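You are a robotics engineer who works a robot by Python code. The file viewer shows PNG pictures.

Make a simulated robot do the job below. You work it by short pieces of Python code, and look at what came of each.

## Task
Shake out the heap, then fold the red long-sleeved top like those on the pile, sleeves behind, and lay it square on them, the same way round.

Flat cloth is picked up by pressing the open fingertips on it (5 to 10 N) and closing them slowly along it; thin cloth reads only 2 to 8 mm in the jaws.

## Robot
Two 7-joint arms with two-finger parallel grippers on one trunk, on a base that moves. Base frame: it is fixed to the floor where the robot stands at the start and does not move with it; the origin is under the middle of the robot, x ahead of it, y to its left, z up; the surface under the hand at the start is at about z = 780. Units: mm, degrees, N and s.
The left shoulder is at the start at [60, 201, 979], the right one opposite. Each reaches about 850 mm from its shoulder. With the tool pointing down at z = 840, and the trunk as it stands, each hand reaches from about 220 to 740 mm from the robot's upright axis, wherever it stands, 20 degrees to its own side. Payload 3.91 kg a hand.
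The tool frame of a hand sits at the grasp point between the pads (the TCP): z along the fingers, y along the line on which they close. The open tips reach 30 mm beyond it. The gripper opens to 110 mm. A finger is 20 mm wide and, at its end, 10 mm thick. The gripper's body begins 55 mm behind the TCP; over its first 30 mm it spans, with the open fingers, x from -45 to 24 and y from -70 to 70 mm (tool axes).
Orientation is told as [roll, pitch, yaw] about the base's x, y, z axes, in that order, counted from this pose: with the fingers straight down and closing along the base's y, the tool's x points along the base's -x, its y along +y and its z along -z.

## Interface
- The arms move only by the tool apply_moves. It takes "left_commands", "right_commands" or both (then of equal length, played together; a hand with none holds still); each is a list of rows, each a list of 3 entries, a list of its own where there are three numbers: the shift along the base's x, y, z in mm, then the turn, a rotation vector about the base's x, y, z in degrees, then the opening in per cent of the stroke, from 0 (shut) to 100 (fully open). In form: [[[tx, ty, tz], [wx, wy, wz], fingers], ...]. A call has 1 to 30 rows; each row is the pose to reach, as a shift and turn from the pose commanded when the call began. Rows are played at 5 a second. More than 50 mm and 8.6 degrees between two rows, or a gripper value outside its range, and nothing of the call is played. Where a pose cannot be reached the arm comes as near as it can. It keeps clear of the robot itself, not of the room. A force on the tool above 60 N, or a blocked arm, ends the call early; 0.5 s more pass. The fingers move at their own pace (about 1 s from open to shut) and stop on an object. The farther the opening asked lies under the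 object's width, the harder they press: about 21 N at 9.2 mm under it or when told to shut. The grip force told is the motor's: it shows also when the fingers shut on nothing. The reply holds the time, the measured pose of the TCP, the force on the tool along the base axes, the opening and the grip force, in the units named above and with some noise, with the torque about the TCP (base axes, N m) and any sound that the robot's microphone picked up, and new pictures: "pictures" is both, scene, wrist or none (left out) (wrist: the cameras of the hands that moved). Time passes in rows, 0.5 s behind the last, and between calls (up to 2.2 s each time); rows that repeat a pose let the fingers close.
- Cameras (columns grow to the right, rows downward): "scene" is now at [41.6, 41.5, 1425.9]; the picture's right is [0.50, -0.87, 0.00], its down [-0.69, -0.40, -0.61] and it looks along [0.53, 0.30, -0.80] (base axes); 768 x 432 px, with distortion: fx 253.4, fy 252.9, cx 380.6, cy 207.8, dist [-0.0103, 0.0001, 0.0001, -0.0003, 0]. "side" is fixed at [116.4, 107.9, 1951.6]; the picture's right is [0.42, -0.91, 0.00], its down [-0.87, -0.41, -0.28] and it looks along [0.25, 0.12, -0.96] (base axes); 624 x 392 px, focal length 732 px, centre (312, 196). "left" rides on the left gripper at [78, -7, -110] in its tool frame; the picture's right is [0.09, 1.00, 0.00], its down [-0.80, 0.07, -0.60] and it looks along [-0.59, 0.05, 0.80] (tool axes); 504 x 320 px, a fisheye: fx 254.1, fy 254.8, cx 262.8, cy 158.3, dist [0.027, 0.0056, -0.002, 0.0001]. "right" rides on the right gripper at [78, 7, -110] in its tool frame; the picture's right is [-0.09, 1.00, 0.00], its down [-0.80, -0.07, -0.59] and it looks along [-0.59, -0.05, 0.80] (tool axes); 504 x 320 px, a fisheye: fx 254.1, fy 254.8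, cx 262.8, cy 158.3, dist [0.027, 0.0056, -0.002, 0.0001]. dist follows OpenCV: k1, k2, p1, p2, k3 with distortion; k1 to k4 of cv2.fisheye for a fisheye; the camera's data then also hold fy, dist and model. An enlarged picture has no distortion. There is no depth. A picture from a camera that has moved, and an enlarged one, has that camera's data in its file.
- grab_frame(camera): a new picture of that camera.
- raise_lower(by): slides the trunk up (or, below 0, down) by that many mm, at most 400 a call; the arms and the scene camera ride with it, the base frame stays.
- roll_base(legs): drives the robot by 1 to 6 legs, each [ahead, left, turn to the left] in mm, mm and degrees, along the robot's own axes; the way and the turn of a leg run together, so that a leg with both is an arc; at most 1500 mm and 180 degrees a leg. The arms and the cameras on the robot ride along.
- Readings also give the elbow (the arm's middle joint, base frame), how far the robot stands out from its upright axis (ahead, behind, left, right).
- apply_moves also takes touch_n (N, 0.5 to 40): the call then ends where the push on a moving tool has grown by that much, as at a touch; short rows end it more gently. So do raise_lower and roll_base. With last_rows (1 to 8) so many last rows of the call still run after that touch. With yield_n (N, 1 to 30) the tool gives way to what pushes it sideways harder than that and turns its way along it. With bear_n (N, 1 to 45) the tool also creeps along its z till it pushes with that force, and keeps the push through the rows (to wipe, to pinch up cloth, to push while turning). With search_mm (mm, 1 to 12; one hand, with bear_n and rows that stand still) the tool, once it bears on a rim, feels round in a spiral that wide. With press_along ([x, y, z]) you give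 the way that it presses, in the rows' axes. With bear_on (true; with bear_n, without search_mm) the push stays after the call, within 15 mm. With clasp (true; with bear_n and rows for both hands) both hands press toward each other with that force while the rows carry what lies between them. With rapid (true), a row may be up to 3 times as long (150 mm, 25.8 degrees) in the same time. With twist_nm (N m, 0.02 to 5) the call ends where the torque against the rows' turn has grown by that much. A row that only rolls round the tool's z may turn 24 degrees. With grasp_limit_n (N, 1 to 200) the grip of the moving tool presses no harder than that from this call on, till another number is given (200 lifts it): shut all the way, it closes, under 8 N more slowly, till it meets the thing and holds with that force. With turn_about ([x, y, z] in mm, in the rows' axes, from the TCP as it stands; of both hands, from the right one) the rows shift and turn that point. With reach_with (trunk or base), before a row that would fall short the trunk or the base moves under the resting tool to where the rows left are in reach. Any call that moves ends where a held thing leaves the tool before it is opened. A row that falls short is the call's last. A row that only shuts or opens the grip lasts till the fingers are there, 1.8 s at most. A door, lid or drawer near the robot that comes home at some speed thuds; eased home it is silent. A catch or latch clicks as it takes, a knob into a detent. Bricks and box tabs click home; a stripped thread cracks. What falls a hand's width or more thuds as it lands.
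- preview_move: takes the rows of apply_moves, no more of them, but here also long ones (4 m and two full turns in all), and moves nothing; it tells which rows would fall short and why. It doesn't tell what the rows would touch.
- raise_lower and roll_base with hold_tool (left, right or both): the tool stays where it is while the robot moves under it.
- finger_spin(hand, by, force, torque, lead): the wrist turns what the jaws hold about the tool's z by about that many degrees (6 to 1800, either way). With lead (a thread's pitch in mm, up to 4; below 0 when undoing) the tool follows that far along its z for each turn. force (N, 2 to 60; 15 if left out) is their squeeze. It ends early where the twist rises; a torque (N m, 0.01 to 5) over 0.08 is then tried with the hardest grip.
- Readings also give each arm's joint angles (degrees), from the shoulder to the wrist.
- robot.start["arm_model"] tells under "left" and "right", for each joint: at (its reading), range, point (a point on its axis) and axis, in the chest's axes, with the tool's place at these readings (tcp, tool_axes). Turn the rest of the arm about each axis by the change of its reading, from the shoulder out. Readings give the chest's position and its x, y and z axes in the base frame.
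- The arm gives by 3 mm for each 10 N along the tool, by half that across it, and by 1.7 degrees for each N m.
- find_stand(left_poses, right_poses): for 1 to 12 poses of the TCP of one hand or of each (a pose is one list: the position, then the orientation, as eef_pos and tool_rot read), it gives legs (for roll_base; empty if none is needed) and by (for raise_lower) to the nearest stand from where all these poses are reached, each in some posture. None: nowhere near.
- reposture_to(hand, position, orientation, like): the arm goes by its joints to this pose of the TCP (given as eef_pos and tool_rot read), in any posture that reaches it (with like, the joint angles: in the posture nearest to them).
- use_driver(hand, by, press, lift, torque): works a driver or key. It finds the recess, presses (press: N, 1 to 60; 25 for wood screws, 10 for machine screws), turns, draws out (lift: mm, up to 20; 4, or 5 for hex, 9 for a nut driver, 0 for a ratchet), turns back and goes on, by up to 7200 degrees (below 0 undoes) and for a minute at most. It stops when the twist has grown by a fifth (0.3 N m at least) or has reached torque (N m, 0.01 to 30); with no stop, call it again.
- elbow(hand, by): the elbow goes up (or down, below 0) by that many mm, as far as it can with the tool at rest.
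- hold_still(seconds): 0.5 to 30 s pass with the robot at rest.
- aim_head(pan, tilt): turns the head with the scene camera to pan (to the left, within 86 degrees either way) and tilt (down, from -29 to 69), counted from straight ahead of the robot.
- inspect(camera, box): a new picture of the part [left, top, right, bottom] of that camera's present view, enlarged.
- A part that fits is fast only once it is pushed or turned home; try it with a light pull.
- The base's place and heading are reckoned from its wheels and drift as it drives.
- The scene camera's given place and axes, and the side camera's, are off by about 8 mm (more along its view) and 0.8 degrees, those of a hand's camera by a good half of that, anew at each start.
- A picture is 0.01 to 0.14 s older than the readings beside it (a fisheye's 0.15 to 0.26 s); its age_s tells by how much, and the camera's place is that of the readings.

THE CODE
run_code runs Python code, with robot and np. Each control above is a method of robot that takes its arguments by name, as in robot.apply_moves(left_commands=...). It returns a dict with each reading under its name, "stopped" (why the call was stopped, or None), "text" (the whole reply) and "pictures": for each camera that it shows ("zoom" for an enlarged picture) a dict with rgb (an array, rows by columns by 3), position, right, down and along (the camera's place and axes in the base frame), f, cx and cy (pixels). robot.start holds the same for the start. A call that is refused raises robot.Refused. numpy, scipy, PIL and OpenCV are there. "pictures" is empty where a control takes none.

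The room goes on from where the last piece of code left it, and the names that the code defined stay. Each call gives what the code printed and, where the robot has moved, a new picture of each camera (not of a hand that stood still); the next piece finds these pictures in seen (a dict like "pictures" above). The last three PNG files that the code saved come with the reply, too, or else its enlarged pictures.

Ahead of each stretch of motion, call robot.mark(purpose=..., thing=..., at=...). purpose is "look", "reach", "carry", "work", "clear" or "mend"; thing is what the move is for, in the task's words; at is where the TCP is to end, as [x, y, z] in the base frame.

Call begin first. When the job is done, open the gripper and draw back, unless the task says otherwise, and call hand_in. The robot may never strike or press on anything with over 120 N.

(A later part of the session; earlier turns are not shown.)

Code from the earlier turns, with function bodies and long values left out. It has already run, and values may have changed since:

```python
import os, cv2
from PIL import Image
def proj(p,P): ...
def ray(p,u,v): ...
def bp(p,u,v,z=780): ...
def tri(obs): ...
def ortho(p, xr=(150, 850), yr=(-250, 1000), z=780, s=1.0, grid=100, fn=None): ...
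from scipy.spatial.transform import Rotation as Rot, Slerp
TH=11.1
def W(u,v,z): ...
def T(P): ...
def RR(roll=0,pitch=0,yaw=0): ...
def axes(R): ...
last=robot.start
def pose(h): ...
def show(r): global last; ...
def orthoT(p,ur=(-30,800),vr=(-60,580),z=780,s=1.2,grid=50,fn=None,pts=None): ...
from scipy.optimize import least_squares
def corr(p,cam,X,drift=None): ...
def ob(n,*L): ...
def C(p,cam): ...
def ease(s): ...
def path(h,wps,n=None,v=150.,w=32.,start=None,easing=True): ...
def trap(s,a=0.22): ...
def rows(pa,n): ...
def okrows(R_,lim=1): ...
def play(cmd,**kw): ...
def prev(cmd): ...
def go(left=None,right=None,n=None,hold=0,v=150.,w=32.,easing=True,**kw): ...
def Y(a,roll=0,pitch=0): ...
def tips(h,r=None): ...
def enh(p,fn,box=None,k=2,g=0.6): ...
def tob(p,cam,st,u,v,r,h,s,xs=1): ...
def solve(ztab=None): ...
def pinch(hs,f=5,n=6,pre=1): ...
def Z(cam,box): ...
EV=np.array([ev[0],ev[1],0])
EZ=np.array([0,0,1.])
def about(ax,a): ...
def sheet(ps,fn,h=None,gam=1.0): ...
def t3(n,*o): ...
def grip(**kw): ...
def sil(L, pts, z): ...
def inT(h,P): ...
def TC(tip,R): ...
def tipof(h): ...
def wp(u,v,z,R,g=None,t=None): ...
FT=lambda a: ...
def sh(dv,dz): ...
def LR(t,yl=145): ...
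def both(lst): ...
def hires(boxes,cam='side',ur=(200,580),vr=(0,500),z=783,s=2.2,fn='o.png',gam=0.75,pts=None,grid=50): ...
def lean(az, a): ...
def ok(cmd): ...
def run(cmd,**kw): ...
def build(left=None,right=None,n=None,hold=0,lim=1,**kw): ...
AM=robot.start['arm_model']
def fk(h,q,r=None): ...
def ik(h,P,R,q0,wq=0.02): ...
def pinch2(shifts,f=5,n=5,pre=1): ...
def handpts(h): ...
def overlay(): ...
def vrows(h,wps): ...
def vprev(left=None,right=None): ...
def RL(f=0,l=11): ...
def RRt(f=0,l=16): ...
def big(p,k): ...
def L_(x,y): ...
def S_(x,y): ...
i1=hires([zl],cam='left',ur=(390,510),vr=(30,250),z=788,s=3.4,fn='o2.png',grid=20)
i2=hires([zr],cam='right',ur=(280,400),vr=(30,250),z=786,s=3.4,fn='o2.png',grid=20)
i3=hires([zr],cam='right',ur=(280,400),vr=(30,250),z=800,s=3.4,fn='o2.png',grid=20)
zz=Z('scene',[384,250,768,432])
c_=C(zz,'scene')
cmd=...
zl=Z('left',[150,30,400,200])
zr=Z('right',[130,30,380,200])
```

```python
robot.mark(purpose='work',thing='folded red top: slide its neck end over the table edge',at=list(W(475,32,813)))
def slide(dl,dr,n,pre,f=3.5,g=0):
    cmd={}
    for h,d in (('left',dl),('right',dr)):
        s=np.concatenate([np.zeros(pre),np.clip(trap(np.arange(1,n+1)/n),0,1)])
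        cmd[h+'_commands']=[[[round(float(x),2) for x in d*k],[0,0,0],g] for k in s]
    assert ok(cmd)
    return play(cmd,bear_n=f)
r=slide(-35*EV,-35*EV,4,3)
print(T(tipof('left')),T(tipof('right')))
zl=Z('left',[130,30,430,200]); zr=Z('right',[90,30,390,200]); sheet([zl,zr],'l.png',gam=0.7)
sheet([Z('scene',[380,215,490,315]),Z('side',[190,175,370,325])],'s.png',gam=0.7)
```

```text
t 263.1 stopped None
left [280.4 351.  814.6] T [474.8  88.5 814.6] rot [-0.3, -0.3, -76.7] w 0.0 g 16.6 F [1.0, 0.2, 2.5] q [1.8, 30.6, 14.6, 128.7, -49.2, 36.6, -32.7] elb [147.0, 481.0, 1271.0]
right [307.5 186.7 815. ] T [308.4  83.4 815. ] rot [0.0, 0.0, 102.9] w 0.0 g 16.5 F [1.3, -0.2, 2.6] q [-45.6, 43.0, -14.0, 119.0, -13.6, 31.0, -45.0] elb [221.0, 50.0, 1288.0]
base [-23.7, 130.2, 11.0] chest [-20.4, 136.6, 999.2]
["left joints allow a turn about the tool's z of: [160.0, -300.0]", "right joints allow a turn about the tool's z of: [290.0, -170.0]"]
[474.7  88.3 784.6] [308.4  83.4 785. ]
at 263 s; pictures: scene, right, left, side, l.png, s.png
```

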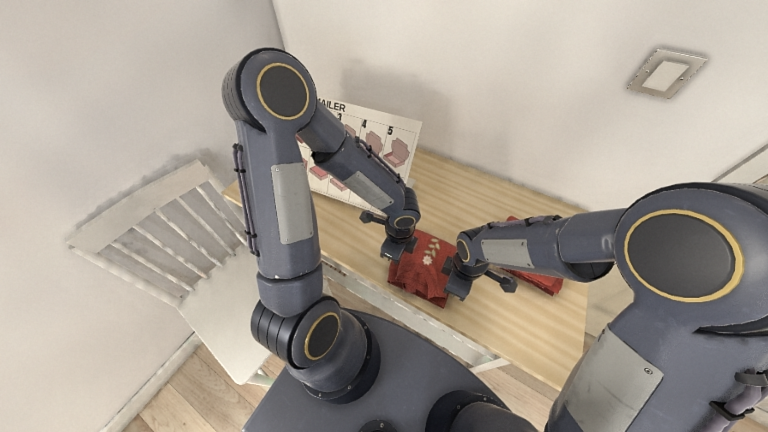

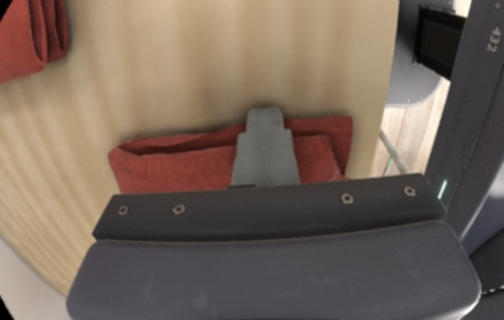

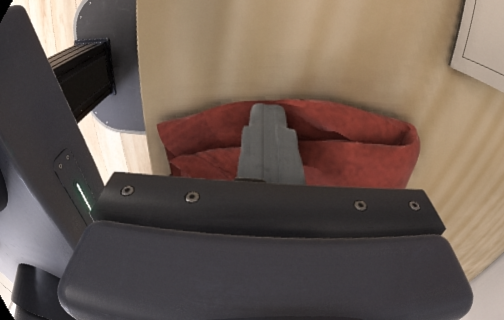

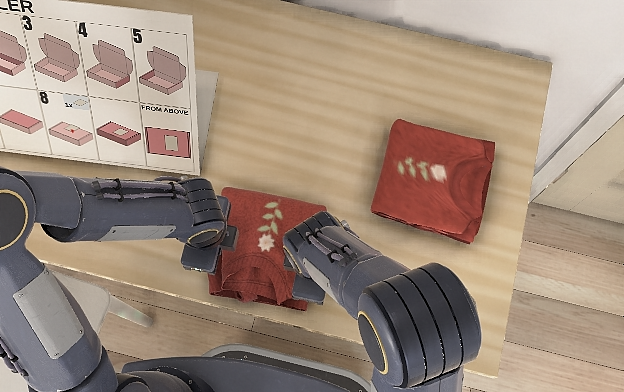

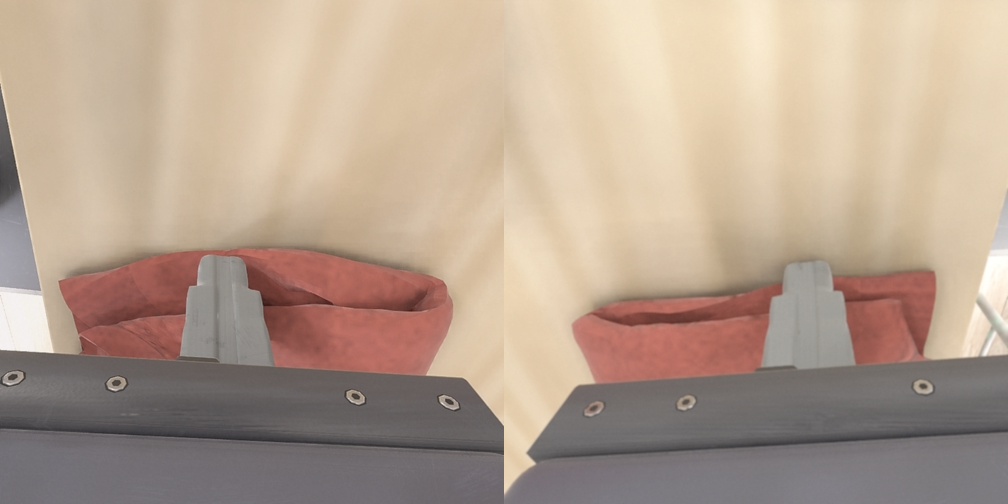

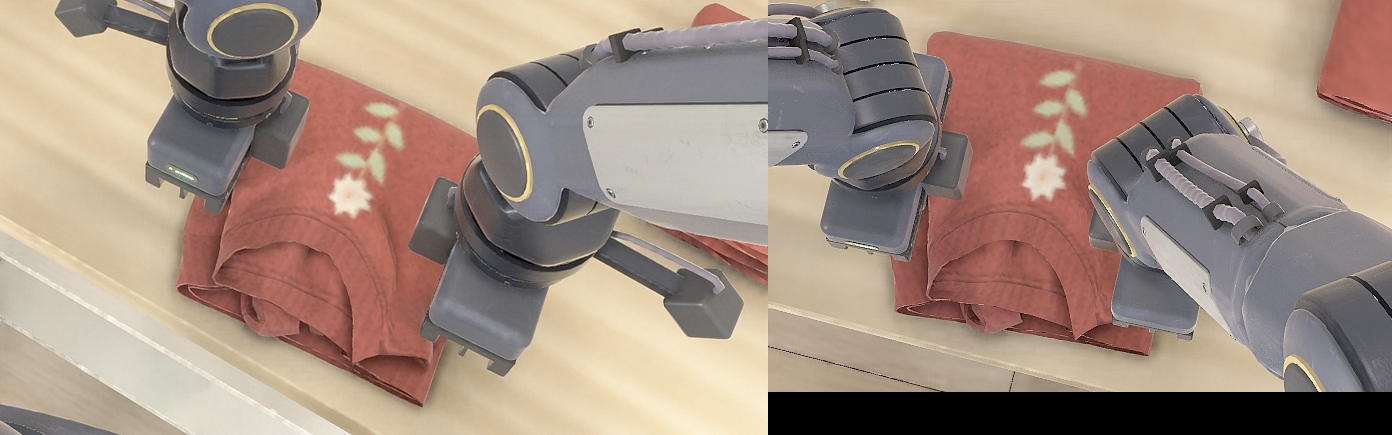

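```python
zl=Z('left',[110,10,330,200]); zr=Z('right',[230,10,430,200]); zd=Z('side',[190,200,340,335])
i1=hires([zl],cam='left',ur=(420,540),vr=(-30,130),z=780,s=3.4,fn='o2.png',grid=20)
i2=hires([zr],cam='right',ur=(240,360),vr=(-30,130),z=780,s=3.4,fn='o2.png',grid=20)
i3=hires([zd],cam='side',ur=(280,500),vr=(-30,130),z=783,s=3.4,fn='o2.png',grid=20)
Image.fromarray(np.hstack([i1,i2,i3])).save('o2.png')
```

```text
at 263 s; pictures: o2.png
```

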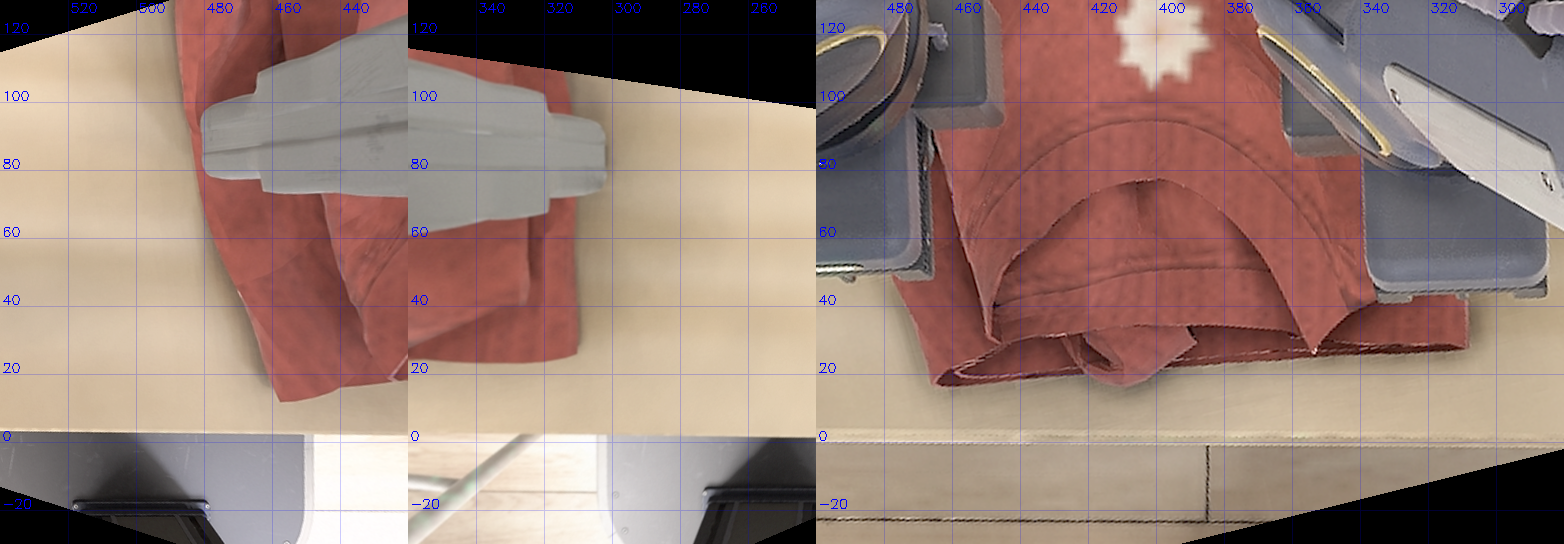

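```python
r=slide(-56*EV,-58*EV,6,0)
print(T(tipof('left')),T(tipof('right')))
zl=Z('left',[130,30,430,200]); zr=Z('right',[90,30,390,200]); sheet([zl,zr],'l.png',gam=0.7)
sheet([Z('scene',[365,230,475,330]),Z('side',[180,205,360,355])],'s.png',gam=0.7)
```

```text
t 265.1 stopped None
left [225.2 340.4 814.4] T [475.1  32.3 814.4] rot [-0.2, -0.3, -76.7] w 0.0 g 17.2 F [0.7, 0.6, 3.0] q [-1.9, 26.3, 12.7, 139.3, -53.6, 31.4, -24.0] elb [126.0, 471.0, 1286.0]
right [250.5 175.4 814.7] T [308.3  25.3 814.7] rot [0.1, 0.0, 102.9] w 0.0 g 16.0 F [1.6, -0.5, 4.0] q [-52.9, 40.6, -14.2, 128.2, -13.3, 26.0, -38.1] elb [191.0, 51.0, 1301.0]
base [-23.7, 130.2, 11.0] chest [-20.6, 136.6, 999.3]
["left joints allow a turn about the tool's z of: [160.0, -310.0]", "right joints allow a turn about the tool's z of: [260.0, -180.0]"]
[474.9  32.2 784.4] [308.3  25.3 784.7]
at 265 s; pictures: scene, right, left, side, l.png, s.png
```

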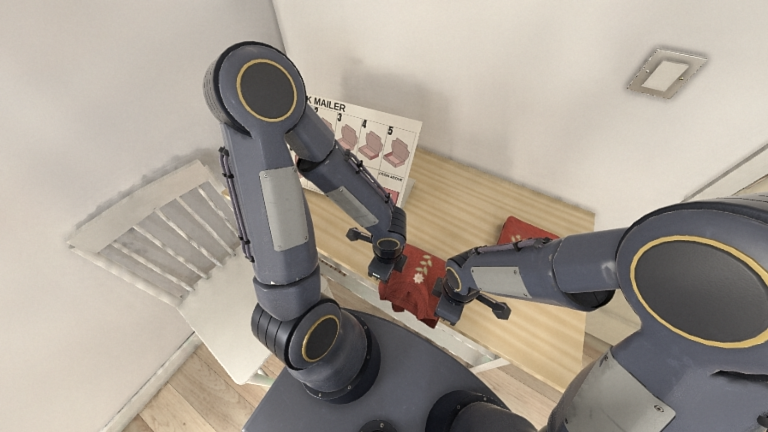

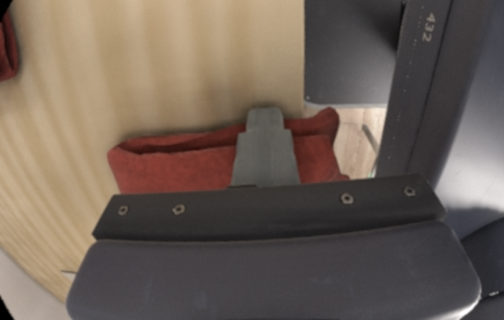

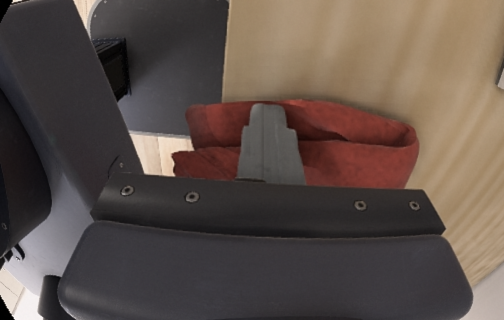

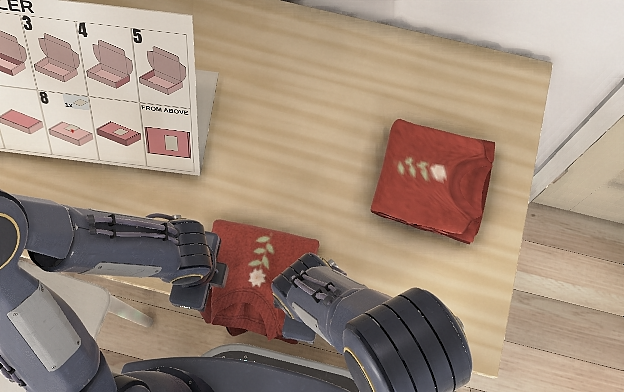

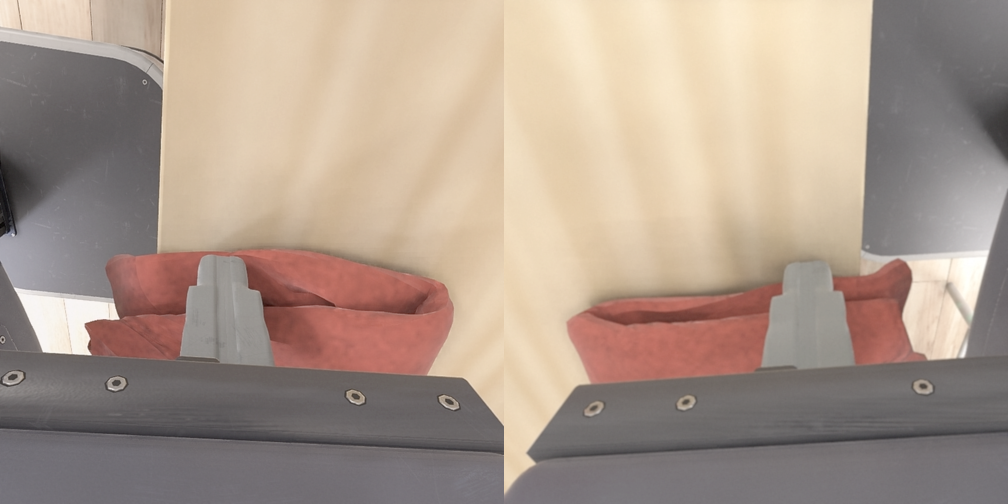

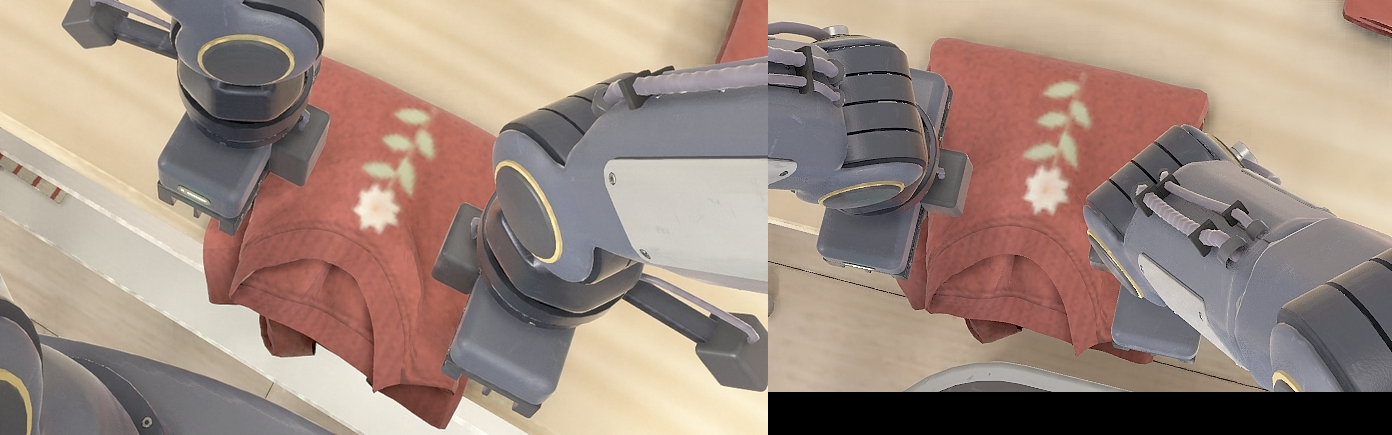

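```python
zs=Z('scene',[372,280,448,336]); zd=Z('side',[195,285,305,355])
sheet([zs,zd],'s.png',gam=0.6)
```

```text
at 265 s; pictures: s.png
```

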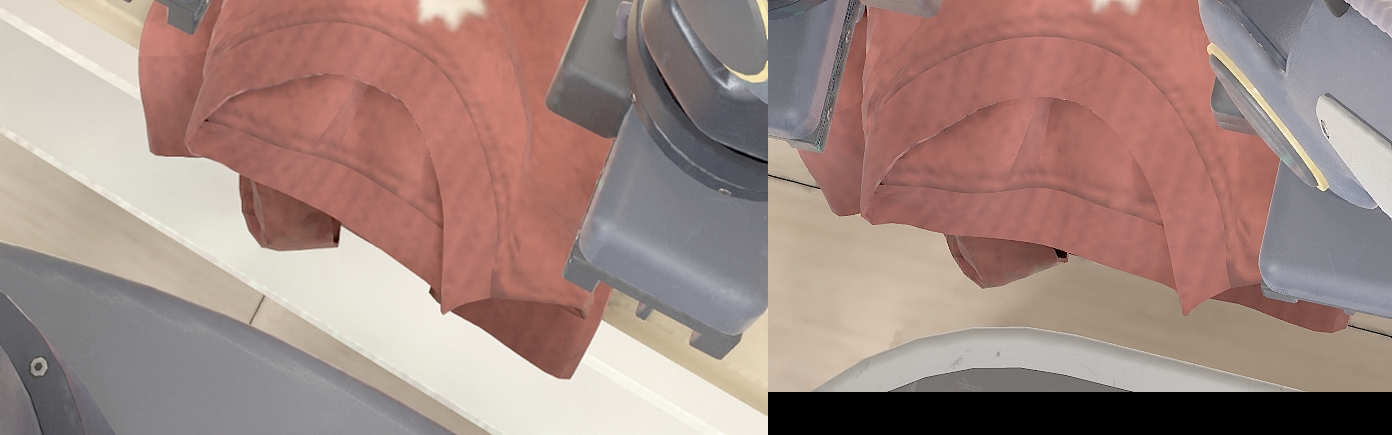

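```python
cs_=C(zs,'scene'); cd_=C(zd,'side')
def S_(x,y): return (cs_,x,y)
def D_(x,y): return (cd_,x-768,y)
t3('collar L',S_(187,147),D_(862,220))
t3('collar R',S_(444,314),D_(1187,315))
t3('hem L',S_(150,152),D_(836,213))
t3('hem R',S_(568,378),D_(1343,330))
t3('cuff a',S_(262,247),D_(979,288))
t3('cuff b',S_(339,246),D_(1068,261))
t3('neck seam R',S_(490,297),D_(1228,285))
t3('front neck',S_(335,75),D_(1040,97))
```

```text
collar L [445.4 -30.4 804.2] [0.4 0.4]
collar R [352.6 -33.1 797.3] [0.4 0.4]
hem L [460.  -27.2 765. ] [0.3 0.3]
hem R [310.7 -24.7 774.3] [0.7 0.7]
cuff a [412.3 -38.8 779. ] [0.2 0.2]
cuff b [390.7 -25.1 774.7] [0.2 0.2]
neck seam R [342.9 -23.1 803.1] [0. 0.]
front neck [411.6  15.9 796.5] [3.7 3.7]
at 265 s; pictures: none, as the robot has not moved
```

```python
robot.mark(purpose='look',thing='floor behind and right of the robot',at=list(pose('left')[0]))
r=robot.aim_head(pan=-86,tilt=66); show(r)
pb=r['pictures']['scene']
im=pb['rgb'].copy(); c_=C(pb,'scene')
for u_ in range(-600,1001,200):
    for v_ in range(-1400,201,200):
        x,y=proj(c_,W(u_,v_,0))
        if 0<x<768 and 0<y<432: cv2.circle(im,(int(x),int(y)),2,(255,0,0),-1); cv2.putText(im,f'{u_},{v_}',(int(x)+2,int(y)),0,0.25,(0,0,255),1)
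Image.fromarray(cv2.resize(im,None,fx=2,fy=2,interpolation=cv2.INTER_CUBIC)).save('b.png')
```

```text
t 267.6 stopped None
left [225.1 340.3 814.4] T [475.   32.1 814.4] rot [-0.2, -0.3, -76.7] w 0.0 g 16.3 F [0.6, 0.7, 3.0] q [-2.0, 26.4, 12.7, 139.3, -53.6, 31.4, -24.0] elb [126.0, 471.0, 1286.0]
right [250.6 175.4 814.7] T [308.3  25.4 814.7] rot [0.1, 0.0, 102.9] w 0.0 g 16.7 F [1.6, -0.4, 3.9] q [-52.9, 40.6, -14.2, 128.2, -13.3, 26.0, -38.1] elb [192.0, 51.0, 1301.0]
base [-23.7, 130.2, 11.0] chest [-20.6, 136.6, 999.3]
at 268 s; pictures: scene, side, b.png
```

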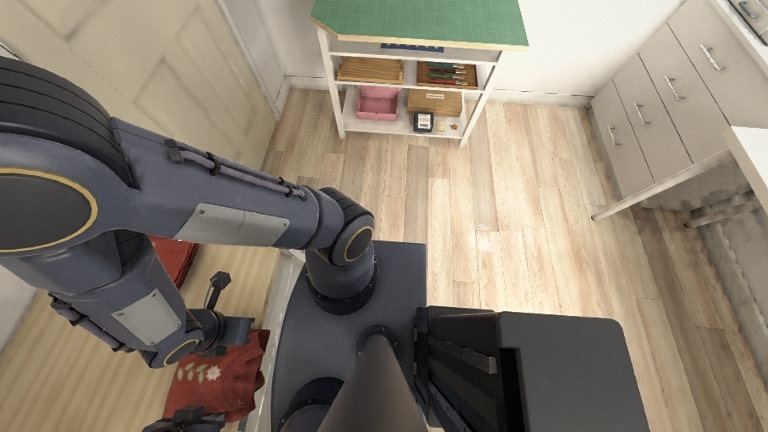

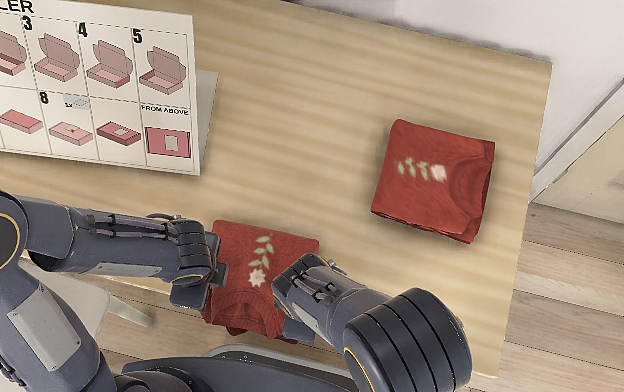

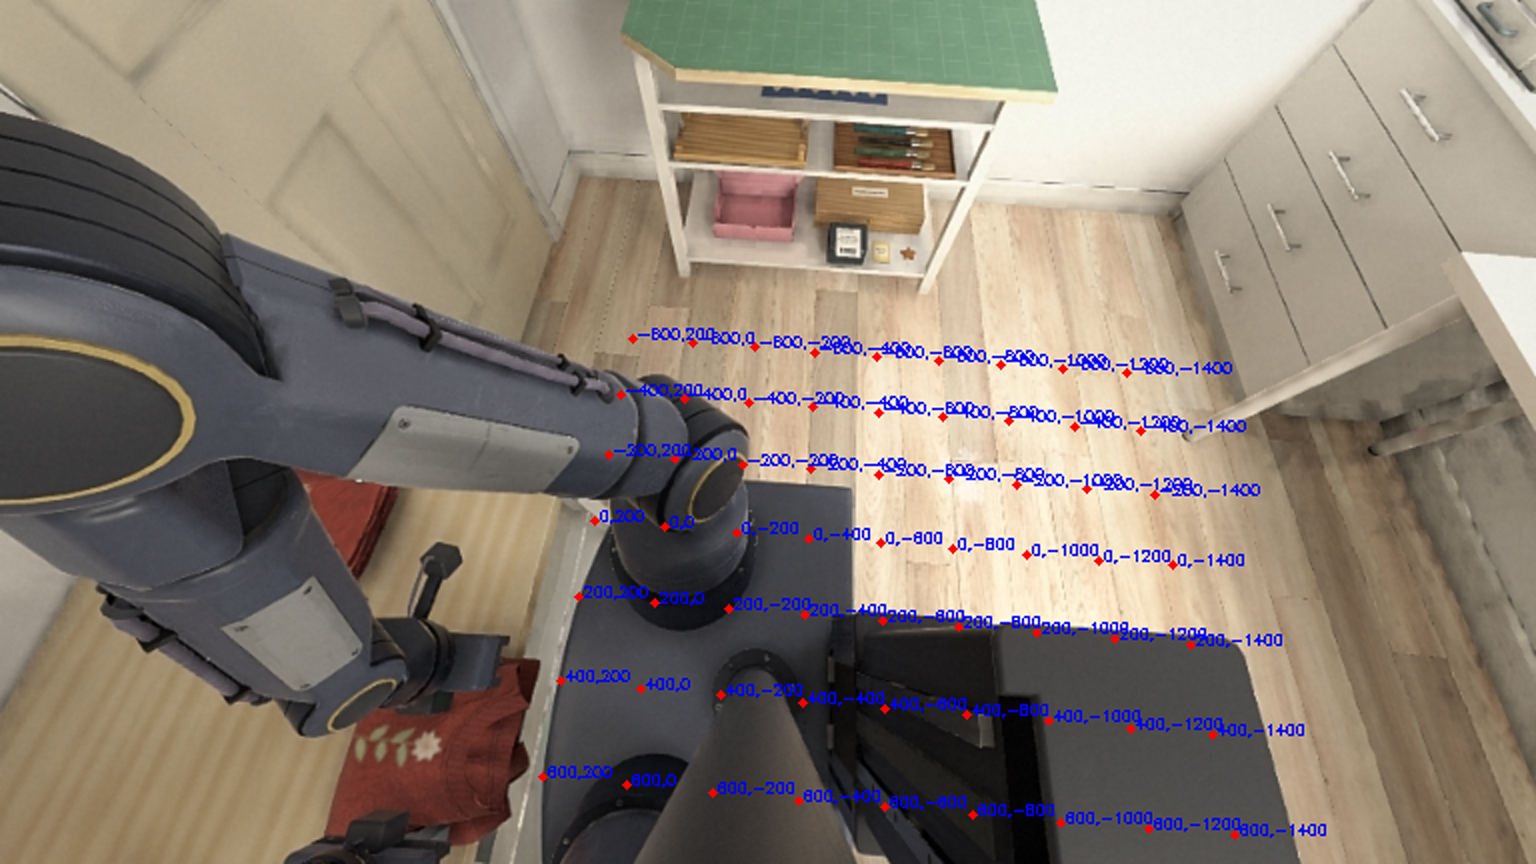

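```python
def HR(h,psi,f,dl=8):
    s=1 if h=='left' else -1
    return about(EZ,psi)*lean(0,f)*lean(90,-s*dl)*Y(-90*s)
def HP(h,c,psi,half=48):
    s=1 if h=='left' else -1
    return (c[0]+s*half*np.cos(np.radians(psi)),c[1]-s*half*np.sin(np.radians(psi)),c[2])
def fake(u,v,hd,zc=999):
    a_=np.radians(TH+hd); p=W(u,v,zc)
    return {'chest position':list(p),'chest axes':[[np.cos(a_),np.sin(a_),0],[-np.sin(a_),np.cos(a_),0],[0,0,1]]}
def ik2(h,P,R,q0,r,wq=0.02):
    A_=axes(R); lo,hi=np.array(AM[h]['range']).T
    def res(q):
        p,a_,_=fk(h,q,r); return np.concatenate([p-P,Rot.from_matrix(a_@A_.T).as_rotvec(degrees=True)*3,(q-q0)*wq])
    s=least_squares(res,np.clip(q0,lo+1,hi-1),bounds=(lo,hi)); return s.x,np.abs(s.fun[:6]).max()
print('chest',T(last['chest position']))
q={h:np.array(last[h+'_joint angles']) for h in ('left','right')}
def trace(seq,q,verbose=True):
    q=dict(q)
    for (st,c,psi,f) in seq:
        r_=fake(*st); out=[]
        for h in ('left','right'):
            R_=HR(h,psi,f); P_=TC(W(*HP(h,c,psi)),R_)
            q[h],e=ik2(h,P_,R_,q[h],r_)
            pts=fk(h,q[h],r_)[2]
            out.append(f"{h[0]} e{e:.0f} q{np.round(q[h]).astype(int).tolist()} elb{T(pts[3]).astype(int).tolist()}")
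        if verbose: print(st,c,psi,f,'|',' | '.join(out))
    return q
st1=(325,-565,0)
q1=trace([(st1,(392,-280,830),0,5),(st1,(394,-200,820),0,30),(st1,(396,-100,800),0,55),(st1,(397,-2,785),0,75),(st1,(397,30,880),0,60),(st1,(397,90,990),0,45)],q)
for st2 in [(60,-330,30),(-60,-280,45),(-150,-200,55)]:
    hd=st2[2]; c0=(st2[0]+72*np.cos(np.radians(hd))+655*np.sin(np.radians(hd)),st2[1]+655*np.cos(np.radians(hd))-72*np.sin(np.radians(hd)),990)
    print('after drive',np.round(c0))
    trace([(st2,tuple(np.round(c0)),hd,45),(st2,(220,286,985),(hd+90)/2,45),(st2,(200,286,960),90,45),(st2,(140,286,900),90,50),(st2,(104,286,822),90,60),(st2,(50,286,840),90,55)],q1)
```

```text
chest [ 322.4 -248.2  999.3]
(325, -565, 0) (392, -280, 830) 0 5 | l e0 q[1, 17, 22, 140, -41, 30, -34] elb[637, -409, 1303] | r e0 q[-55, 33, -13, 128, -12, 25, -36] elb[165, -402, 1318]
(325, -565, 0) (394, -200, 820) 0 30 | l e0 q[20, 30, 40, 145, -117, 39, 28] elb[679, -347, 1254] | r e0 q[-46, 39, -2, 131, -101, 27, 46] elb[176, -359, 1298]
(325, -565, 0) (396, -100, 800) 0 55 | l e0 q[26, 55, 35, 139, -163, 67, 41] elb[707, -258, 1140] | r e0 q[-37, 57, -1, 126, -141, 56, 74] elb[219, -279, 1230]
(325, -565, 0) (397, -2, 785) 0 75 | l e1 q[-63, 117, -70, 121, -164, 66, 167] elb[220, -371, 945] | r e0 q[-33, 73, -8, 110, -155, 73, 80] elb[253, -233, 1150]
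(325, -565, 0) (397, 30, 880) 0 60 | l e0 q[-6, 38, 2, 118, -164, 36, 62] elb[596, -297, 1256] | r e0 q[-37, 51, -11, 107, -139, 36, 62] elb[196, -298, 1255]
(325, -565, 0) (397, 90, 990) 0 45 | l e0 q[-38, 36, -38, 90, -164, -18, 80] elb[502, -350, 1298] | r e0 q[-12, 46, 27, 80, -77, 43, -22] elb[88, -270, 1238]
after drive [450. 201. 990.]
(60, -330, 30) (np.float64(450.0), np.float64(201.0), np.float64(990.0)) 30 45 | l e0 q[-38, 36, -38, 90, -164, -18, 80] elb[321, -233, 1298] | r e0 q[-12, 46, 27, 80, -77, 43, -22] elb[2, 43, 1238]
(60, -330, 30) (220, 286, 985) 60.0 45 | l e0 q[-76, 78, -70, 63, -164, -52, 150] elb[63, -172, 1177] | r e0 q[49, 52, 77, 82, -55, 51, -101] elb[-223, 103, 1125]
(60, -330, 30) (200, 286, 960) 90 45 | l e4 q[-59, 105, -147, 26, -94, -103, 172] elb[94, -86, 1013] | r e0 q[41, 66, 83, 57, -48, 77, -140] elb[-172, 143, 1057]
(60, -330, 30) (140, 286, 900) 90 50 | l e22 q[-65, 115, -147, 32, -94, -100, 172] elb[59, -112, 961] | r e0 q[54, 72, 86, 65, -47, 73, -149] elb[-232, 126, 1009]
(60, -330, 30) (104, 286, 822) 90 60 | l e44 q[-72, 118, -122, 30, -116, -90, 172] elb[31, -138, 947] | r e0 q[63, 84, 88, 65, -45, 71, -163] elb[-262, 102, 931]
(60, -330, 30) (50, 286, 840) 90 55 | l e55 q[-74, 118, -133, 30, -102, -93, 172] elb[25, -144, 948] | r e0 q[66, 78, 88, 65, -45, 77, -162] elb[-286, 91, 959]
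after drive [454. 132. 990.]
(-60, -280, 45) (np.float64(454.0), np.float64(132.0), np.float64(990.0)) 45 45 | l e0 q[-38, 36, -38, 90, -164, -18, 80] elb[217, -254, 1298] | r e0 q[-12, 46, 27, 80, -77, 43, -22] elb[-18, 95, 1238]
(-60, -280, 45) (220, 286, 985) 67.5 45 | l e0 q[-78, 76, -67, 64, -164, -48, 146] elb[-20, -137, 1185] | r e0 q[57, 48, 79, 89, -57, 46, -93] elb[-257, 195, 1141]
(-60, -280, 45) (200, 286, 960) 90 45 | l e0 q[-74, 88, -73, 43, -164, -75, 171] elb[-23, -101, 1120] | r e0 q[54, 61, 85, 75, -50, 64, -125] elb[-237, 225, 1071]
(-60, -280, 45) (140, 286, 900) 90 50 | l e0 q[-80, 106, -98, 41, -138, -81, 172] elb[-70, -103, 1020] | r e0 q[69, 68, 88, 85, -51, 59, -133] elb[-306, 209, 1020]
(-60, -280, 45) (104, 286, 822) 90 60 | l e16 q[-84, 118, -103, 42, -131, -79, 172] elb[-89, -121, 952] | r e0 q[79, 82, 88, 87, -51, 54, -148] elb[-346, 178, 929]
(-60, -280, 45) (50, 286, 840) 90 55 | l e20 q[-84, 118, -115, 37, -118, -88, 172] elb[-90, -123, 952] | r e0 q[85, 77, 91, 89, -49, 60, -147] elb[-376, 162, 960]
after drive [428. 117. 990.]
(-150, -200, 55) (np.float64(428.0), np.float64(117.0), np.float64(990.0)) 55 45 | l e0 q[-38, 36, -38, 90, -164, -18, 80] elb[127, -222, 1298] | r e0 q[-12, 46, 27, 80, -77, 43, -22] elb[-44, 163, 1238]
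(-150, -200, 55) (220, 286, 985) 72.5 45 | l e0 q[-81, 71, -65, 74, -164, -40, 139] elb[-92, -88, 1210] | r e0 q[57, 41, 76, 97, -59, 40, -81] elb[-270, 282, 1176]
(-150, -200, 55) (200, 286, 960) 90 45 | l e0 q[-83, 82, -71, 64, -164, -57, 160] elb[-121, -62, 1155] | r e0 q[60, 54, 83, 89, -53, 52, -109] elb[-271, 316, 1104]
(-150, -200, 55) (140, 286, 900) 90 50 | l e0 q[-91, 92, -70, 68, -163, -56, 170] elb[-174, -70, 1104] | r e0 q[76, 61, 86, 101, -56, 43, -116] elb[-344, 307, 1057]
(-150, -200, 55) (104, 286, 822) 90 60 | l e0 q[-98, 116, -85, 64, -143, -61, 172] elb[-214, -83, 962] | r e0 q[87, 77, 84, 106, -60, 35, -132] elb[-397, 282, 955]
(-150, -200, 55) (50, 286, 840) 90 55 | l e0 q[-101, 112, -85, 62, -142, -68, 172] elb[-227, -94, 985] | r e0 q[95, 72, 88, 109, -56, 42, -132] elb[-433, 259, 986]
at 268 s; pictures: none, as the robot has not moved
```

```python
qb={'left':np.array([5,45,20,120,0,-60,-100.]),'right':np.array([-33,60,-8,110,20,-70,-95.])}
def ik2(h,P,R,q0,r,wq=0.02,swiv=None):
    A_=axes(R); lo,hi=np.array(AM[h]['range']).T; mid=(lo+hi)/2; half=(hi-lo)/2
    def res(q):
        p,a_,_=fk(h,q,r); return np.concatenate([p-P,Rot.from_matrix(a_@A_.T).as_rotvec(degrees=True)*3,(q-q0)*wq,1.5*((q-mid)/half)**5])
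    s=least_squares(res,np.clip(q0,lo+1,hi-1),bounds=(lo,hi)); return s.x,np.abs(s.fun[:6]).max()
q1=trace([(st1,(396,-100,800),0,55),(st1,(397,-2,785),0,75),(st1,(397,30,880),0,60),(st1,(397,90,990),0,45)],qb)
for st2 in [(60,-330,30),(-60,-280,45),(-150,-200,55),(-250,0,75)]:
    hd=st2[2]; c0=(st2[0]+72*np.cos(np.radians(hd))+655*np.sin(np.radians(hd)),st2[1]+655*np.cos(np.radians(hd))-72*np.sin(np.radians(hd)),990)
    trace([(st2,tuple(int(x) for x in c0),hd,45),(st2,(220,286,985),(hd+90)/2,45),(st2,(200,286,960),90,45),(st2,(140,286,900),90,50),(st2,(104,286,822),90,60),(st2,(50,286,840),90,55)],q1); print()
```

```text
(325, -565, 0) (396, -100, 800) 0 55 | l e0 q[0, 47, 7, 139, 12, -61, -114] elb[605, -259, 1216] | r e0 q[-40, 57, -4, 126, 39, -55, -103] elb[231, -288, 1234]
(325, -565, 0) (397, -2, 785) 0 75 | l e0 q[3, 64, 2, 121, -4, -77, -110] elb[592, -203, 1134] | r e0 q[-36, 74, -12, 110, 26, -71, -97] elb[268, -243, 1153]
(325, -565, 0) (397, 30, 880) 0 60 | l e0 q[-8, 38, -1, 118, 15, -35, -115] elb[588, -298, 1258] | r e0 q[-42, 52, -18, 107, 39, -33, -112] elb[217, -310, 1257]
(325, -565, 0) (397, 90, 990) 0 45 | l e0 q[-35, 35, -33, 90, 6, 17, -92] elb[515, -348, 1298] | r e0 q[-58, 54, -52, 80, 26, 23, -88] elb[271, -362, 1266]
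(60, -330, 30) (449, 201, 990) 30 45 | l e0 q[-35, 35, -33, 90, 6, 17, -92] elb[332, -238, 1298] | r e0 q[-58, 54, -52, 80, 26, 23, -88] elb[114, -127, 1267]
(60, -330, 30) (220, 286, 985) 60.0 45 | l e0 q[-74, 73, -60, 63, 2, 51, -22] elb[86, -172, 1200] | r e0 q[-2, 30, -14, 82, 35, 42, -159] elb[-85, 16, 1276]
(60, -330, 30) (200, 286, 960) 90 45 | l e0 q[-61, 90, -61, 21, 2, 94, 6] elb[106, -97, 1101] | r e0 q[21, 46, 18, 57, 13, 69, -169] elb[-111, 99, 1190]
(60, -330, 30) (140, 286, 900) 90 50 | l e4 q[-57, 102, -61, 2, 1, 103, 14] elb[104, -82, 1029] | r e0 q[46, 55, 51, 65, -10, 64, -167] elb[-211, 114, 1112]
(60, -330, 30) (104, 286, 822) 90 60 | l e16 q[-61, 112, -63, 2, -4, 100, 21] elb[80, -96, 974] | r e0 q[62, 78, 78, 65, -34, 67, -168] elb[-266, 105, 964]
(60, -330, 30) (50, 286, 840) 90 55 | l e24 q[-64, 109, -58, 2, -2, 99, 22] elb[64, -105, 993] | r e0 q[66, 79, 90, 65, -47, 77, -161] elb[-285, 91, 953]

(-60, -280, 45) (454, 132, 990) 45 45 | l e0 q[-35, 35, -33, 90, 6, 17, -92] elb[227, -262, 1298] | r e0 q[-58, 54, -52, 80, 26, 23, -88] elb[45, -98, 1266]
(-60, -280, 45) (220, 286, 985) 67.5 45 | l e0 q[-75, 72, -58, 64, 3, 47, -27] elb[0, -142, 1205] | r e0 q[-3, 25, -18, 89, 37, 38, -158] elb[-130, 75, 1289]
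(-60, -280, 45) (200, 286, 960) 90 45 | l e0 q[-72, 84, -61, 43, 3, 74, -4] elb[-8, -103, 1141] | r e0 q[24, 34, 13, 75, 21, 54, -167] elb[-157, 147, 1234]
(-60, -280, 45) (140, 286, 900) 90 50 | l e0 q[-77, 93, -58, 41, 0, 76, 6] elb[-43, -103, 1097] | r e0 q[58, 44, 51, 85, -2, 46, -164] elb[-265, 183, 1160]
(-60, -280, 45) (104, 286, 822) 90 60 | l e0 q[-76, 106, -53, 29, -11, 82, 18] elb[-51, -91, 1022] | r e0 q[77, 70, 74, 87, -30, 46, -161] elb[-345, 187, 999]
(-60, -280, 45) (50, 286, 840) 90 55 | l e0 q[-74, 105, -47, 17, -12, 92, 18] elb[-43, -87, 1022] | r e0 q[85, 71, 85, 89, -42, 56, -152] elb[-377, 164, 990]

(-150, -200, 55) (427, 116, 990) 55 45 | l e0 q[-35, 35, -33, 90, 6, 17, -92] elb[136, -233, 1298] | r e0 q[-58, 54, -52, 80, 26, 23, -88] elb[-15, -40, 1267]
(-150, -200, 55) (220, 286, 985) 72.5 45 | l e0 q[-79, 68, -59, 74, 6, 39, -35] elb[-76, -95, 1224] | r e0 q[-9, 21, -22, 97, 37, 30, -153] elb[-171, 141, 1302]
(-150, -200, 55) (200, 286, 960) 90 45 | l e0 q[-81, 78, -63, 64, 6, 56, -14] elb[-106, -67, 1175] | r e0 q[19, 26, 7, 89, 27, 41, -164] elb[-188, 203, 1267]
(-150, -200, 55) (140, 286, 900) 90 50 | l e0 q[-88, 87, -61, 68, 4, 54, -3] elb[-157, -70, 1132] | r e0 q[63, 35, 52, 101, 4, 29, -161] elb[-291, 262, 1198]
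(-150, -200, 55) (104, 286, 822) 90 60 | l e0 q[-92, 99, -56, 64, -5, 56, 14] elb[-187, -66, 1063] | r e0 q[84, 63, 70, 106, -28, 24, -156] elb[-382, 291, 1042]
(-150, -200, 55) (50, 286, 840) 90 55 | l e0 q[-93, 93, -49, 62, -8, 62, 16] elb[-187, -77, 1097] | r e0 q[94, 61, 79, 109, -38, 34, -145] elb[-424, 262, 1051]

(-250, 0, 75) (401, 99, 990) 75 45 | l e0 q[-35, 35, -33, 90, 6, 17, -92] elb[8, -129, 1298] | r e0 q[-58, 54, -52, 80, 26, 23, -87] elb[-68, 103, 1266]
(-250, 0, 75) (220, 286, 985) 82.5 45 | l e0 q[-86, 58, -61, 94, 10, 25, -50] elb[-175, 26, 1265] | r e0 q[-32, 12, -36, 114, 24, 15, -130] elb[-209, 302, 1322]
(-250, 0, 75) (200, 286, 960) 90 45 | l e0 q[-92, 65, -64, 95, 12, 29, -39] elb[-211, 51, 1237] | r e0 q[-5, 11, -12, 116, 35, 16, -152] elb[-211, 332, 1312]
(-250, 0, 75) (140, 286, 900) 90 50 | l e0 q[-103, 76, -63, 104, 14, 21, -27] elb[-281, 65, 1186] | r e0 q[70, 21, 61, 132, 4, -4, -139] elb[-262, 427, 1257]
(-250, 0, 75) (104, 286, 822) 90 60 | l e0 q[-114, 96, -59, 106, 13, 16, -7] elb[-349, 77, 1071] | r e0 q[78, 44, 50, 140, -28, -27, -139] elb[-275, 511, 1149]
(-250, 0, 75) (50, 286, 840) 90 55 | l e0 q[-117, 85, -55, 108, 4, 23, 0] elb[-359, 45, 1127] | r e0 q[93, 32, 59, 146, -38, -19, -125] elb[-324, 466, 1204]
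at 268 s; pictures: none, as the robot has not moved
```

```python
robot.mark(purpose='clear',thing='folded red top: side margins',at=list(W(478,30,865)))
cmd=build(left=[wp(477,32,802,Y(-88),0),wp(479,30,836,Y(-88),85)],right=[wp(304,25,803,Y(92),0),wp(301,25,836,Y(92),85)],n=5)
r=run(cmd)
r=robot.aim_head(pan=8,tilt=55); show(r)
sheet([Z('side',[180,205,360,355])],'s.png',gam=0.7)
```

```text
t 269.3 stopped None
left [221.9 343.8 865.3] T [479.   29.7 865.3] rot [0.1, 0.0, -77.0] w 84.9 g 0.0 F [-0.3, 0.0, 0.2] q [1.3, 15.0, 20.2, 138.1, -38.5, 41.2, -37.4] elb [62.0, 474.0, 1306.0]
right [251.4 167.8 865.4] T [300.7  24.7 865.4] rot [-0.1, 0.0, 102.9] w 84.9 g 0.1 F [0.3, -0.4, 0.2] q [-54.3, 30.4, -14.0, 127.8, -13.5, 36.6, -38.7] elb [168.0, -1.0, 1321.0]
base [-23.7, 130.2, 11.0] chest [-20.7, 136.5, 999.2]
["left joints allow a turn about the tool's z of: [160.0, -310.0]", "right joints allow a turn about the tool's z of: [180.0, -180.0]"]
t 271.4 stopped None
left [221.9 343.9 865.2] T [479.1  29.7 865.2] rot [0.1, 0.0, -77.0] w 84.9 g 0.0 F [-0.1, 0.2, 0.1] q [1.3, 15.0, 20.2, 138.1, -38.5, 41.2, -37.3] elb [62.0, 474.0, 1305.0]
right [251.5 167.8 865.2] T [300.6  24.8 865.2] rot [-0.1, 0.0, 102.9] w 84.9 g 0.1 F [0.3, -0.4, 0.0] q [-54.3, 30.4, -14.0, 127.8, -13.5, 36.5, -38.7] elb [168.0, -1.0, 1321.0]
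base [-23.7, 130.2, 11.0] chest [-20.7, 136.5, 999.2]
at 271 s; pictures: scene, right, left, side, s.png
```

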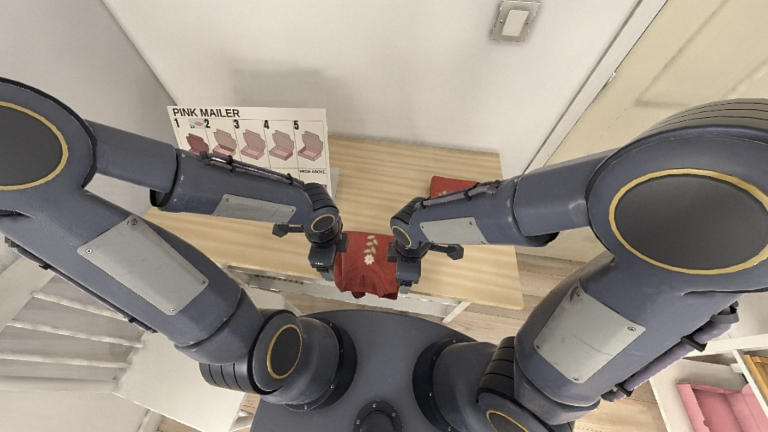

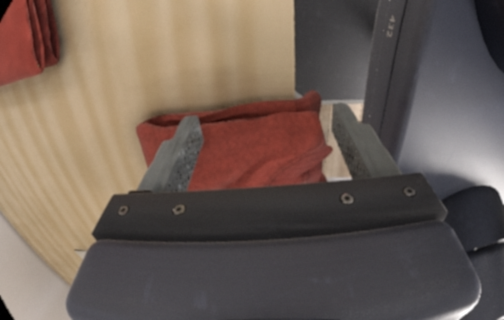

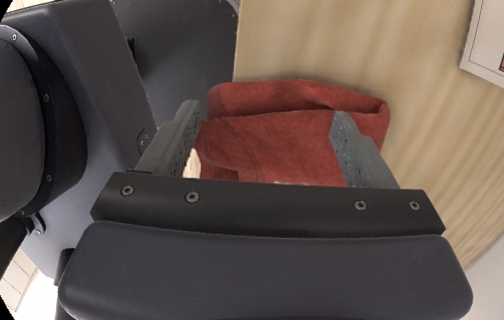

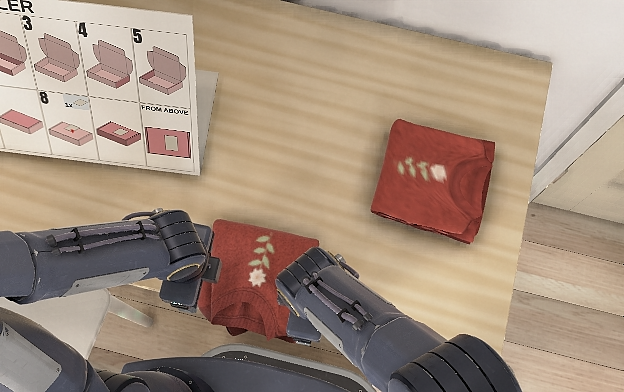

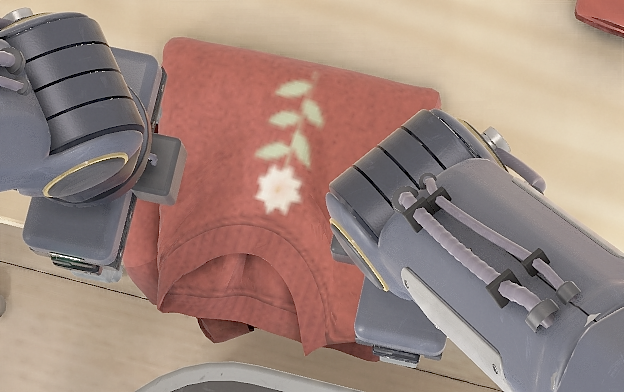

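```python
robot.mark(purpose='reach',thing='folded red top: overhanging neck end',at=list(TC(W(445,-2,785),HR('left',0,75))))
r=robot.roll_base(legs=[[-320,0,0]]); show(r)
print(T(r['chest position']))
sheet([Z('scene',[310,150,450,260]),Z('side',[180,205,360,355])],'s.png',gam=0.7)
```

```text
t 273.6 stopped None
left [-92.3 281.  865. ] T [ 477.9 -290.7  865. ] rot [0.1, 0.0, -76.7] w 84.9 g 0.1 F [0.1, 0.0, 0.4] q [1.3, 15.0, 20.2, 138.1, -38.5, 41.1, -37.3] elb [-254.0, 410.0, 1305.0]
right [-61.9 105.  865. ] T [ 299.4 -294.8  865. ] rot [-0.1, 0.0, 103.2] w 84.9 g 0.1 F [0.1, -0.5, 0.0] q [-54.3, 30.4, -14.1, 127.8, -13.5, 36.5, -38.7] elb [-145.0, -64.0, 1321.0]
base [-333.8, 70.7, 11.5] chest [-334.0, 72.7, 999.2]
[ 320.  -568.   999.2]
at 274 s; pictures: scene, right, left, side, s.png
```

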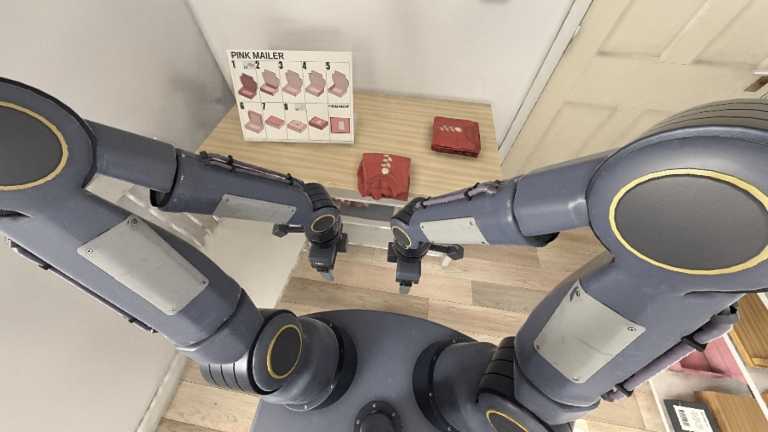

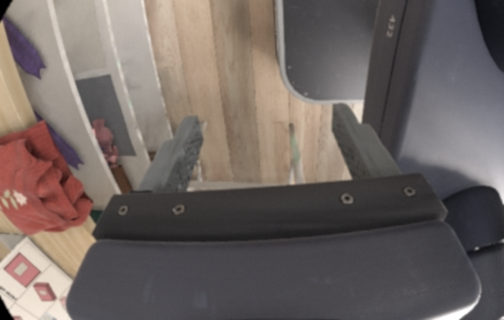

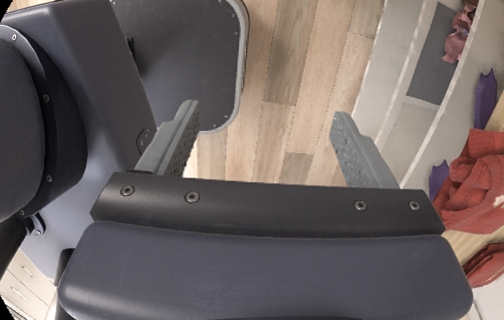

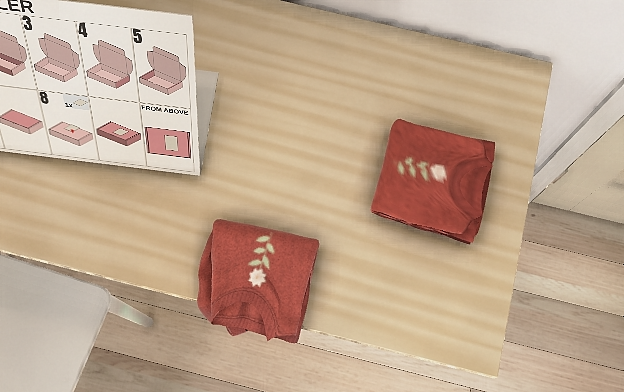

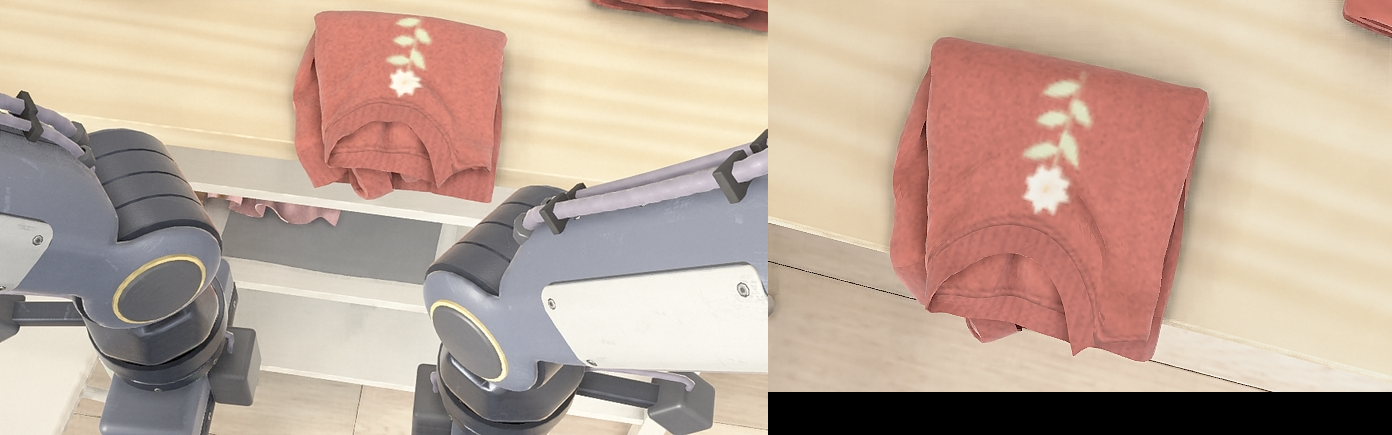

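```python
zs=Z('scene',[345,165,425,215]); zr=Z('right',[0,110,110,245]); zl=Z('left',[400,110,504,245]); zd=Z('side',[195,275,320,353])
sheet([zs,zd],'s.png',gam=0.65); sheet([big(zl,1.4),big(zr,1.4)],'l.png',gam=0.65)
```

```text
at 274 s; pictures: s.png, l.png
```

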